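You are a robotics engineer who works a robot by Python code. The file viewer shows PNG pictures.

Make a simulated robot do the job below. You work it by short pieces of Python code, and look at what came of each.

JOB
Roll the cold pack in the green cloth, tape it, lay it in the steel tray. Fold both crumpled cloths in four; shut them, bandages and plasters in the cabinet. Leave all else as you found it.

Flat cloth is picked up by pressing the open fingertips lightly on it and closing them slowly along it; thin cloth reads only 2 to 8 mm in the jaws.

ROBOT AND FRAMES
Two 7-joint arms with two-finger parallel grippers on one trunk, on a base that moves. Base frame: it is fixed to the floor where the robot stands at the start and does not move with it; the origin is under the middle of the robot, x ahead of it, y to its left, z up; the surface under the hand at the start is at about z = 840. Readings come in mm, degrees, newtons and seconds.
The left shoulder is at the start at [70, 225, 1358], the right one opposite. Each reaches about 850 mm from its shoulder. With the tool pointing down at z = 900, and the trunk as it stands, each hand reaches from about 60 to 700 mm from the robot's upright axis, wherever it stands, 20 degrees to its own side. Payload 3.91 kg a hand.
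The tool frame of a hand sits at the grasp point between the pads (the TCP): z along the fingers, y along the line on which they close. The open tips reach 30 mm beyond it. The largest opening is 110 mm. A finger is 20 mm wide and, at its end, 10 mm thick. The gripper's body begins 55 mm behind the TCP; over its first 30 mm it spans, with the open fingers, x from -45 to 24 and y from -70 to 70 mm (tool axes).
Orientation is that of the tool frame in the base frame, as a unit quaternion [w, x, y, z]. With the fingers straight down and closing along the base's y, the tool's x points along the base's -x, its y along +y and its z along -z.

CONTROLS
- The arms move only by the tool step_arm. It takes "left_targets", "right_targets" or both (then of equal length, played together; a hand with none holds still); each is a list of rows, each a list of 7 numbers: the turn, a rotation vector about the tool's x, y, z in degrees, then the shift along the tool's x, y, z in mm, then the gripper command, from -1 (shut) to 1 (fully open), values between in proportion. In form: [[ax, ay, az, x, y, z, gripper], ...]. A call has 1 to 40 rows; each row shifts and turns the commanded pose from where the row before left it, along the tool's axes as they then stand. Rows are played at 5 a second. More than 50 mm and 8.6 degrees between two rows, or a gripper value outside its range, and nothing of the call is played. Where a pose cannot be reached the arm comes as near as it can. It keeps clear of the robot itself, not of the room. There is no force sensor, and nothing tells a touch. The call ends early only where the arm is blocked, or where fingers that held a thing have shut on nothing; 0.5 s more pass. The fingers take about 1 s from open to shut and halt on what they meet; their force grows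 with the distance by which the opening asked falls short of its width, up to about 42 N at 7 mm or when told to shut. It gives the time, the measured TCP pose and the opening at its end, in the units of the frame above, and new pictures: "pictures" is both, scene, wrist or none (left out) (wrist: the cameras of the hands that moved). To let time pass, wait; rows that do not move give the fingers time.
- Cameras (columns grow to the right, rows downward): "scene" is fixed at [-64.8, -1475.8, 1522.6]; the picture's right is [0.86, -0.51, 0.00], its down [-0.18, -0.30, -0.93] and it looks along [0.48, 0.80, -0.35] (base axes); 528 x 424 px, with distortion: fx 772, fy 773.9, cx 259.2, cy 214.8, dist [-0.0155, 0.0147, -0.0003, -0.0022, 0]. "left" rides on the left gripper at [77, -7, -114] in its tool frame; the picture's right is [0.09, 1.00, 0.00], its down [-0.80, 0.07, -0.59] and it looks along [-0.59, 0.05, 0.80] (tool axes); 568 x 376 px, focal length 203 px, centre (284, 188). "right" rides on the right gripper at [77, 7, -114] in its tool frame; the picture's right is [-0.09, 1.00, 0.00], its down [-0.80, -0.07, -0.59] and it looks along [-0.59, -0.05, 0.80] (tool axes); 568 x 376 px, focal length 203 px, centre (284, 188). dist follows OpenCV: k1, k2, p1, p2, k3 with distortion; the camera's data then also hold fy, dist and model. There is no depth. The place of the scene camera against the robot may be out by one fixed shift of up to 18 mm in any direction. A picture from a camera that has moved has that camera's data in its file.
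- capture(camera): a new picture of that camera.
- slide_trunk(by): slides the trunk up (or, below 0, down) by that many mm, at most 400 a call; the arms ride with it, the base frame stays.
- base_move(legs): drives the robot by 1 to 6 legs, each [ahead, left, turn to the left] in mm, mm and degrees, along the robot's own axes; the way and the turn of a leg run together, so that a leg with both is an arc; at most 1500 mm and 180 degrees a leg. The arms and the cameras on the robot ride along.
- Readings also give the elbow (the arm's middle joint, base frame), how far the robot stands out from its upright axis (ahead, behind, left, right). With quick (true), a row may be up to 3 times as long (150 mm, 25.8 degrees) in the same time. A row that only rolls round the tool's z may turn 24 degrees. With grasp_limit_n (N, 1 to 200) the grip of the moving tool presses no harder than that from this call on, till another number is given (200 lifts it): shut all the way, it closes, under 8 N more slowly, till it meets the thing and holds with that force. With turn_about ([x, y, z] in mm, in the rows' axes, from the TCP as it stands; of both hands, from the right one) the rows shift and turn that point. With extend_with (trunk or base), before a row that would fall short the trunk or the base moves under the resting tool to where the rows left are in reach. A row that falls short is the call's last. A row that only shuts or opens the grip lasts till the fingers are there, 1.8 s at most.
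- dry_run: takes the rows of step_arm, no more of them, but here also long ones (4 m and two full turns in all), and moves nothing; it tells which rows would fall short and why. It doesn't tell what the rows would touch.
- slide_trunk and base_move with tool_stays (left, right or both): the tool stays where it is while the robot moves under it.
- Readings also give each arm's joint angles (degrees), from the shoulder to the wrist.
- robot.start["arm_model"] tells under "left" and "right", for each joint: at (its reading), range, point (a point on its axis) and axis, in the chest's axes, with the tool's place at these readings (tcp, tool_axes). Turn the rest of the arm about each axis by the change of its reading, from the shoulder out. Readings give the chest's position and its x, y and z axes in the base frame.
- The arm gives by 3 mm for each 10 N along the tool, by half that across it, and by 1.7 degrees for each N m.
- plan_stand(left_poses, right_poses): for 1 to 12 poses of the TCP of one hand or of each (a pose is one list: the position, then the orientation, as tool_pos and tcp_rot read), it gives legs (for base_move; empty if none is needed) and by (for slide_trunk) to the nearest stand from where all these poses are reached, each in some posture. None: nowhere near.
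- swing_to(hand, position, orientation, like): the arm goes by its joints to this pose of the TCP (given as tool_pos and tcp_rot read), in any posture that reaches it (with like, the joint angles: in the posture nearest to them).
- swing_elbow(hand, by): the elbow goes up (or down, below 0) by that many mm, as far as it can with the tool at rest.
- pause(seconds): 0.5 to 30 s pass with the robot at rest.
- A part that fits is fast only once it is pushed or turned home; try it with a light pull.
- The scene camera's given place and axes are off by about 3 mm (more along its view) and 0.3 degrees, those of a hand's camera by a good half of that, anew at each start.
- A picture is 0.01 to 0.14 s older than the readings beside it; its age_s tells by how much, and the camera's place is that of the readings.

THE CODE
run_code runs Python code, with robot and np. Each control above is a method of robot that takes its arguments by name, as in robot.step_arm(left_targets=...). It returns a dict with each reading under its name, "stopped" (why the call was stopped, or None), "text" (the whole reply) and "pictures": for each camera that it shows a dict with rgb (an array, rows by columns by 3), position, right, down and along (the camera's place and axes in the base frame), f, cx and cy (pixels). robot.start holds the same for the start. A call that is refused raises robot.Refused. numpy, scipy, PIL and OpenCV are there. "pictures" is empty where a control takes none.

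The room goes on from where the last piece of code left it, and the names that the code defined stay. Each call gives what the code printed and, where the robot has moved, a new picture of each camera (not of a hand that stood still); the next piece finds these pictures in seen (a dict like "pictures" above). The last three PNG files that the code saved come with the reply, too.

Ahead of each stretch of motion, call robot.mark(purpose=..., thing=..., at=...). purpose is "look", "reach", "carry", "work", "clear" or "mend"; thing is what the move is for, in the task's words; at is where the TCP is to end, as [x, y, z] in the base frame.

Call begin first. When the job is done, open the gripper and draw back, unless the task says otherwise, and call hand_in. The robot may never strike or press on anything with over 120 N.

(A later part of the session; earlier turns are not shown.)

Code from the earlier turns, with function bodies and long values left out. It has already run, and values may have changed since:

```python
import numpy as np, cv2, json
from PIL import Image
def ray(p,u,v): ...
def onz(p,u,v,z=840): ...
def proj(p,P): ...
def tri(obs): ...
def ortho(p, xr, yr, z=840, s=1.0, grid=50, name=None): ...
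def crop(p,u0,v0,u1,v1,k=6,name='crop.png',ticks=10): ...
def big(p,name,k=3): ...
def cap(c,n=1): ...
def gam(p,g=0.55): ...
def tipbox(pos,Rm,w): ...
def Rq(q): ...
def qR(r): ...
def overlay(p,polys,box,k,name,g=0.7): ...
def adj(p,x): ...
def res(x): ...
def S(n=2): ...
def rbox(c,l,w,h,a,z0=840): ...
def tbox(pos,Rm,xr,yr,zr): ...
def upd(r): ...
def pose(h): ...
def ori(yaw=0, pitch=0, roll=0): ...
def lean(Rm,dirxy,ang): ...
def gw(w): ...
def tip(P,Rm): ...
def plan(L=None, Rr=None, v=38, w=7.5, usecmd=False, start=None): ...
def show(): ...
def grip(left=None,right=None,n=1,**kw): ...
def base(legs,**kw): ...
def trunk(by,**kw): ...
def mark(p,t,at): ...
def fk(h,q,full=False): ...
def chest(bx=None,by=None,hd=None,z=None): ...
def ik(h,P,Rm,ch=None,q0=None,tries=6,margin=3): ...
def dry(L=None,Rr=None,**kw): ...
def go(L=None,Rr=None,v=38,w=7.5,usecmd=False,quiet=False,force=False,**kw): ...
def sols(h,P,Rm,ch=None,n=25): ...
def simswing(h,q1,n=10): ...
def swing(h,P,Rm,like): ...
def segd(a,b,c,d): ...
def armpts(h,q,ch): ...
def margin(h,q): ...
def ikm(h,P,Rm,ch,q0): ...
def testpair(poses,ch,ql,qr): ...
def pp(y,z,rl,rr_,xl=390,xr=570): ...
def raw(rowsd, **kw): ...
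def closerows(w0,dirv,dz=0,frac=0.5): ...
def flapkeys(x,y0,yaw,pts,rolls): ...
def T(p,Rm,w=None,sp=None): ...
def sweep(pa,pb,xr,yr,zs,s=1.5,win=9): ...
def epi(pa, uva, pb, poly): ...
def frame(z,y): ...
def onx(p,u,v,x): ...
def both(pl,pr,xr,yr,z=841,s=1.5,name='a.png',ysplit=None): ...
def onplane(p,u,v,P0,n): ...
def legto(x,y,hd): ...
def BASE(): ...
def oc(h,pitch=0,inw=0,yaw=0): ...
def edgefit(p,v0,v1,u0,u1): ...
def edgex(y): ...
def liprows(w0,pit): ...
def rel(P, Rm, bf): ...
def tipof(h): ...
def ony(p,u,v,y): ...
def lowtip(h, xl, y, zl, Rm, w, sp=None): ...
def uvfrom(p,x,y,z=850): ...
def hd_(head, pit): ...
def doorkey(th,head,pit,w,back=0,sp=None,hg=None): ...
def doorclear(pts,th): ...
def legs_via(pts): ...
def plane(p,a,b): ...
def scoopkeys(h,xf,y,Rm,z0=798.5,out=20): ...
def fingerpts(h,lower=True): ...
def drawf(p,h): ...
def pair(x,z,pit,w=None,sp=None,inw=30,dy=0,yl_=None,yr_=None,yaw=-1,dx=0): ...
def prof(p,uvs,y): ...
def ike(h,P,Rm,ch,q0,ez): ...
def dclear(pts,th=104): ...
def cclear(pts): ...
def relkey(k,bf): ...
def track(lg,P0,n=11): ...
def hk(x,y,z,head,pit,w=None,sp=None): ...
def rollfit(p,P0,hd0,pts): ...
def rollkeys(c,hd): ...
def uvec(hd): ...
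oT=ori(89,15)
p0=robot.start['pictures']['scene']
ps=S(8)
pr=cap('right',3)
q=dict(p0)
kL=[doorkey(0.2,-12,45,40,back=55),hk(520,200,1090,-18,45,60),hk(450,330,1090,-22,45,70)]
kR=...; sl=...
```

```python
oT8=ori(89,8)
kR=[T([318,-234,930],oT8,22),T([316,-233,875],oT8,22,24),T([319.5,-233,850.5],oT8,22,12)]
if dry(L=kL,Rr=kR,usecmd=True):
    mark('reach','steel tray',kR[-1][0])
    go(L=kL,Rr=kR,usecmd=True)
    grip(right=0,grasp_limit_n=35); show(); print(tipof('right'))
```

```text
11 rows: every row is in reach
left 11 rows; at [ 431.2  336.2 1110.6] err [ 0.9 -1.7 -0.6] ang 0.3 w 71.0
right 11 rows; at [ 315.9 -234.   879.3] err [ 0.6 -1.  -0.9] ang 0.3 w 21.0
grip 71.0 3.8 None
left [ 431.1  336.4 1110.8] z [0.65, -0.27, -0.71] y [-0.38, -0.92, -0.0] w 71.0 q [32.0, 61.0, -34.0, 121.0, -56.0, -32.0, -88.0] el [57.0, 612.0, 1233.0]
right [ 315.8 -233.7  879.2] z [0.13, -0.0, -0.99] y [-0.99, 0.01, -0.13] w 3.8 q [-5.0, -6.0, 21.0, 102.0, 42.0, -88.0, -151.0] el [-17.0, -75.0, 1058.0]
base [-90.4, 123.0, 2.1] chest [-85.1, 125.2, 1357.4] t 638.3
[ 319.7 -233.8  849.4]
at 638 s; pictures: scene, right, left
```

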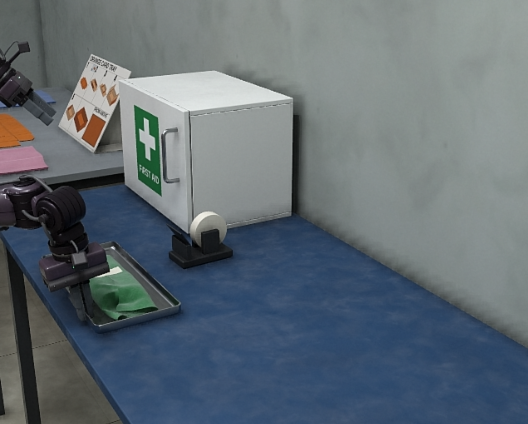

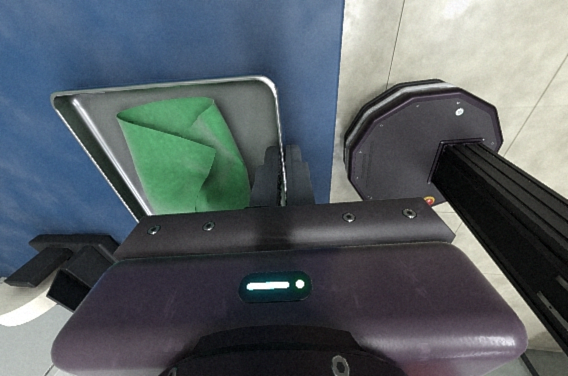

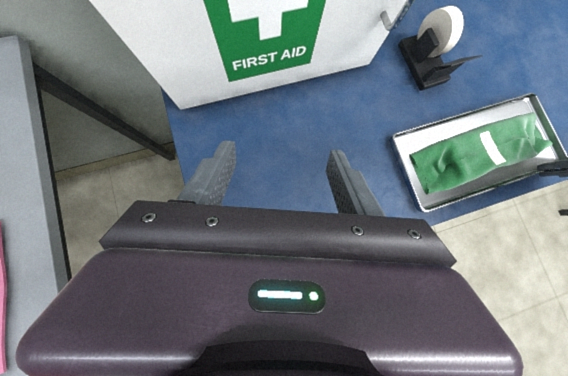

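```python
sl=[T([336,-150,851],oT8,0,24),T([362,-35,851],oT8,0,26),T([377,35,851],oT8,0,22),T([409.5,71,851],oT8,0,16)]
if dry(Rr=sl,usecmd=True):
    mark('carry','steel tray',sl[-1][0])
    go(Rr=sl,usecmd=True); show()
    ps=S(5); pl=cap('left',3)
    a=cv2.resize(p0['rgb'][180:280,30:200],None,fx=6,fy=6,interpolation=cv2.INTER_CUBIC); c=cv2.resize(ps['rgb'][180:280,30:200],None,fx=6,fy=6,interpolation=cv2.INTER_CUBIC)
    Image.fromarray(np.concatenate([a,c],0)).save('a.png')
    ortho(pl,(360,680),(-60,420),859,2.4,50,'b.png')
```

```text
16 rows: every row is in reach
right 16 rows; at [405.4  71.3 879.1] err [ 0.1  0.3 -1.6] ang 1.1 w 3.8
left [ 431.4  337.  1110.3] z [0.65, -0.27, -0.71] y [-0.38, -0.93, 0.0] w 71.0 q [32.0, 61.0, -34.0, 121.0, -56.0, -32.0, -88.0] el [57.0, 612.0, 1233.0]
right [405.4  71.3 879.1] z [0.12, -0.0, -0.99] y [-0.99, 0.01, -0.12] w 3.8 q [12.0, -7.0, -29.0, 79.0, 56.0, -85.0, -114.0] el [67.0, -49.0, 1071.0]
base [-90.4, 123.0, 2.1] chest [-84.2, 126.3, 1357.4] t 641.9
at 642 s; pictures: scene, right, a.png, b.png
```

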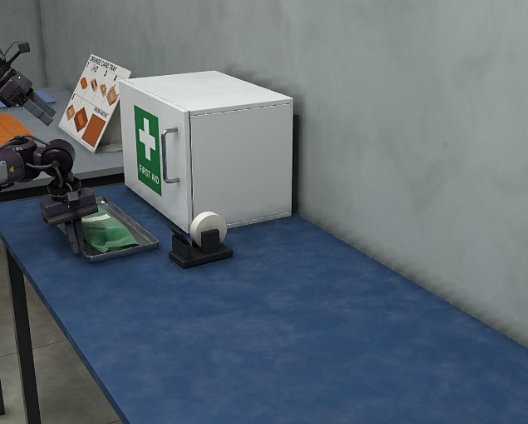

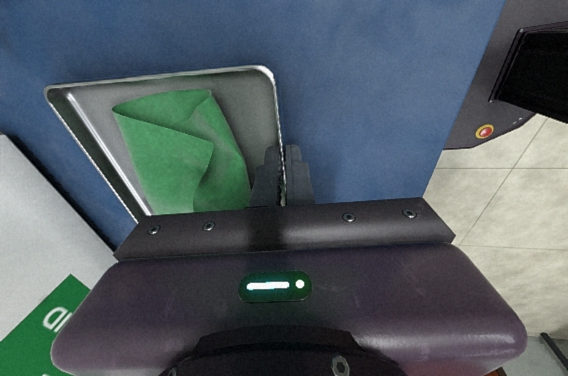

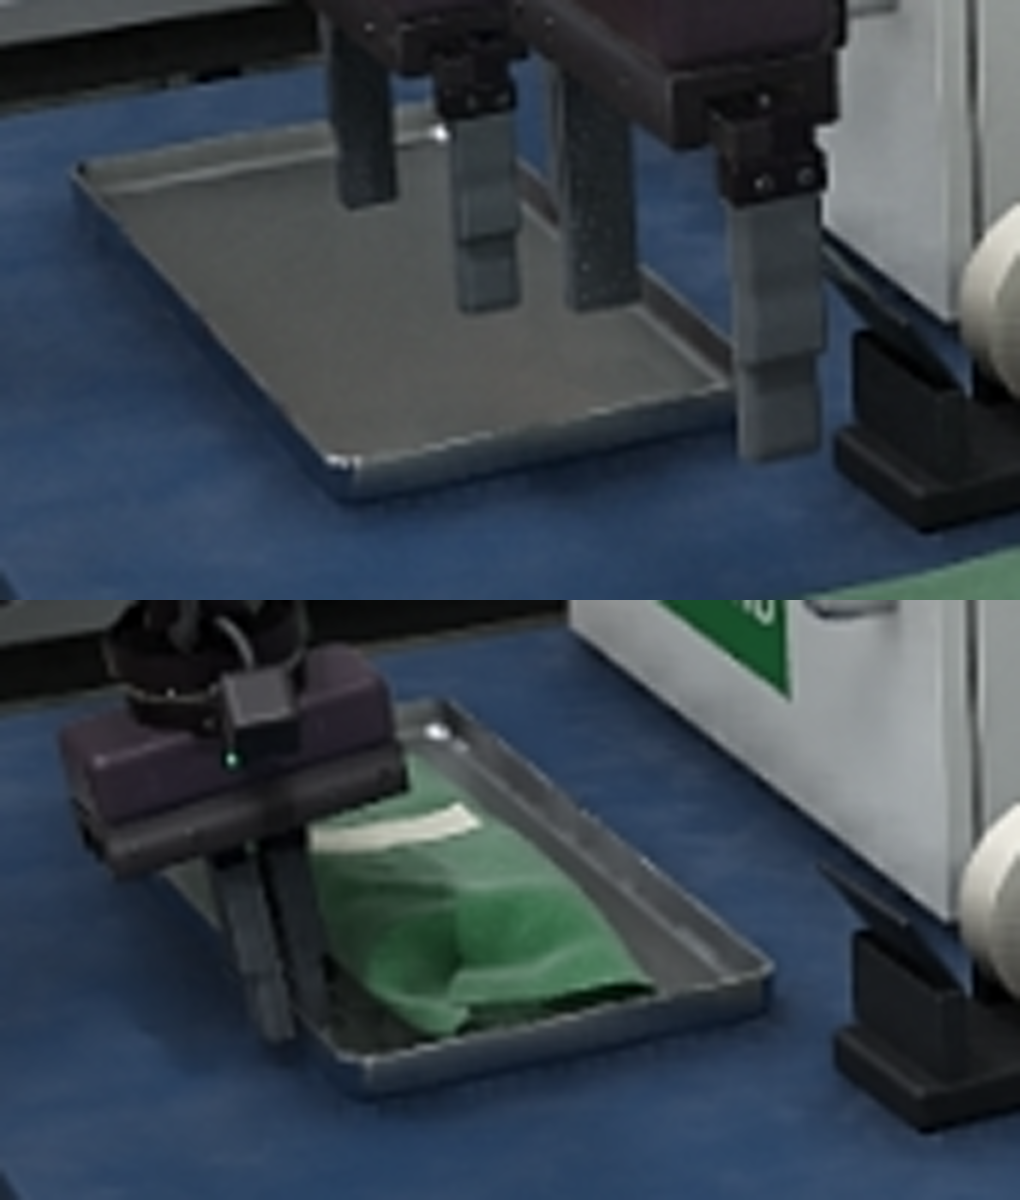

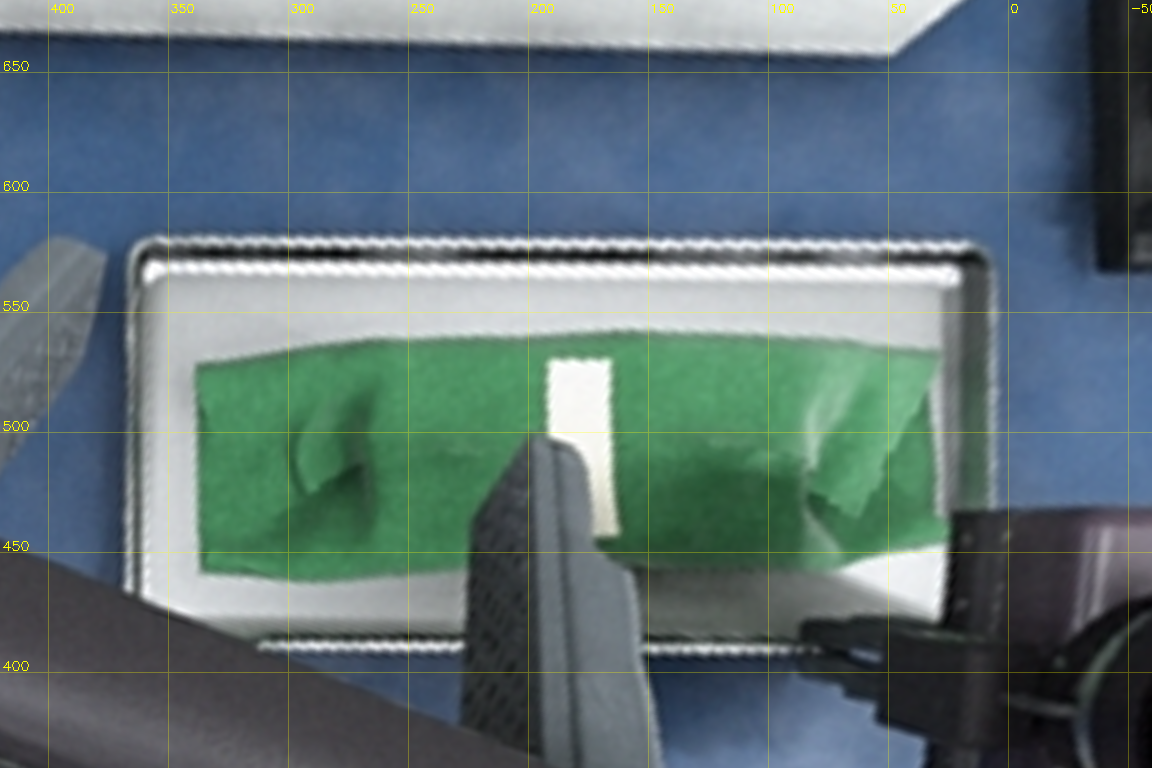

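```python
kR=[T([405,71,885],oT8,24,16),T([385,30,950],ori(89,12),70),T([350,-60,1010],ori(89,15),100)]
if dry(Rr=kR,usecmd=True):
    mark('clear','steel tray',kR[-1][0])
    grip(right=22)
    go(Rr=kR,usecmd=True); show()
    ps=S(6); pl=cap('left',3); pr=cap('right',3)
    a=cv2.resize(p0['rgb'],None,fx=1.5,fy=1.5,interpolation=cv2.INTER_CUBIC); c=cv2.resize(ps['rgb'],None,fx=1.5,fy=1.5,interpolation=cv2.INTER_CUBIC)
    Image.fromarray(np.concatenate([a,c],1)).save('a.png')
    crop(ps,25,170,245,280,6,'b.png')
    for nm,p in(('start',p0),('now',ps)):
        g_=p['rgb'].astype(float).mean(2); print(nm,'gap',g_[120:135,183:195].mean(0).round())
```

```text
9 rows: every row is in reach
grip 71.0 21.7 None
right 9 rows; at [ 342.7  -61.  1038.1] err [ 0.5 -1.  -0.9] ang 0.1 w 99.8
left [ 431.3  336.4 1110.5] z [0.65, -0.27, -0.71] y [-0.38, -0.93, -0.0] w 71.0 q [32.0, 61.0, -34.0, 121.0, -56.0, -32.0, -88.0] el [57.0, 612.0, 1233.0]
right [ 342.7  -61.  1038.1] z [0.26, 0.0, -0.97] y [-0.97, 0.02, -0.26] w 99.8 q [8.0, 31.0, -34.0, 124.0, 64.0, -112.0, -109.0] el [47.0, -239.0, 1099.0]
base [-90.4, 122.9, 2.1] chest [-84.9, 125.1, 1357.6] t 645.2
start gap [180. 171. 158. 157. 159. 158.  97.  85. 166. 156. 155. 156.]
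now gap [185. 173. 159. 158. 160. 159.  96.  81. 167. 156. 156. 156.]
at 645 s; pictures: scene, right, a.png, b.png
```

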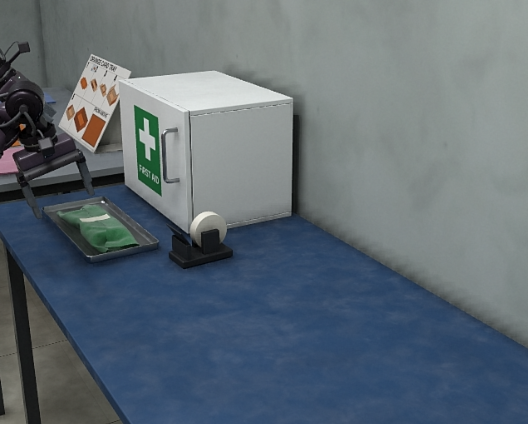

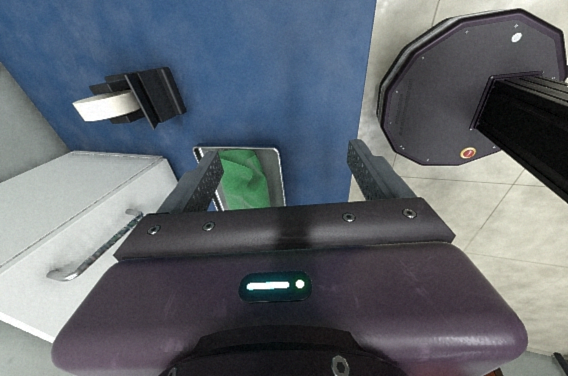

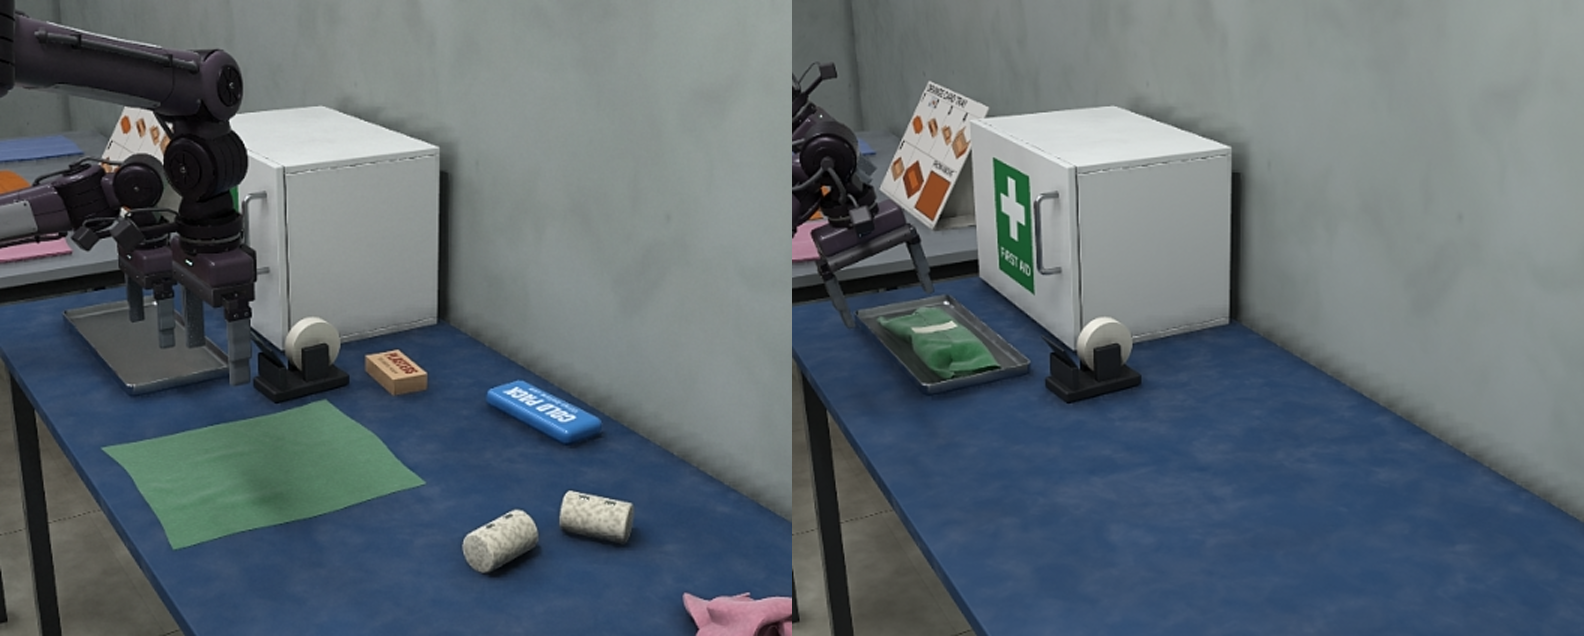

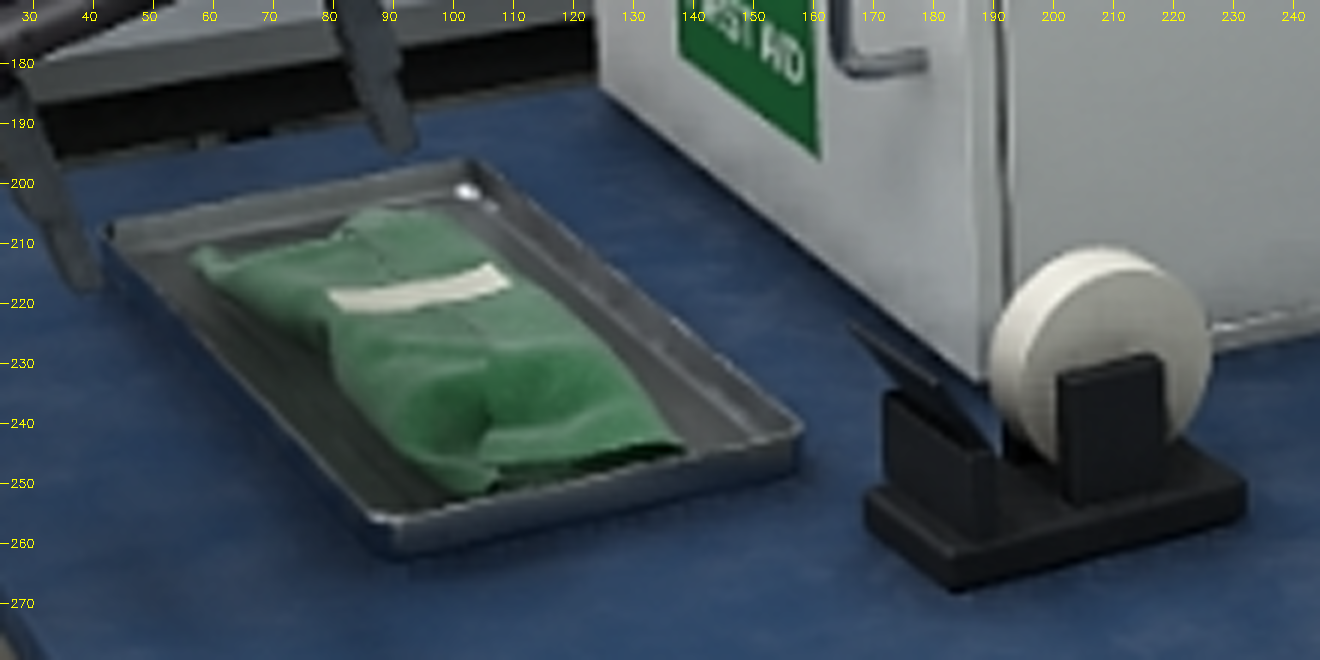

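Request:
hand_in()

```text
Handed in.
```

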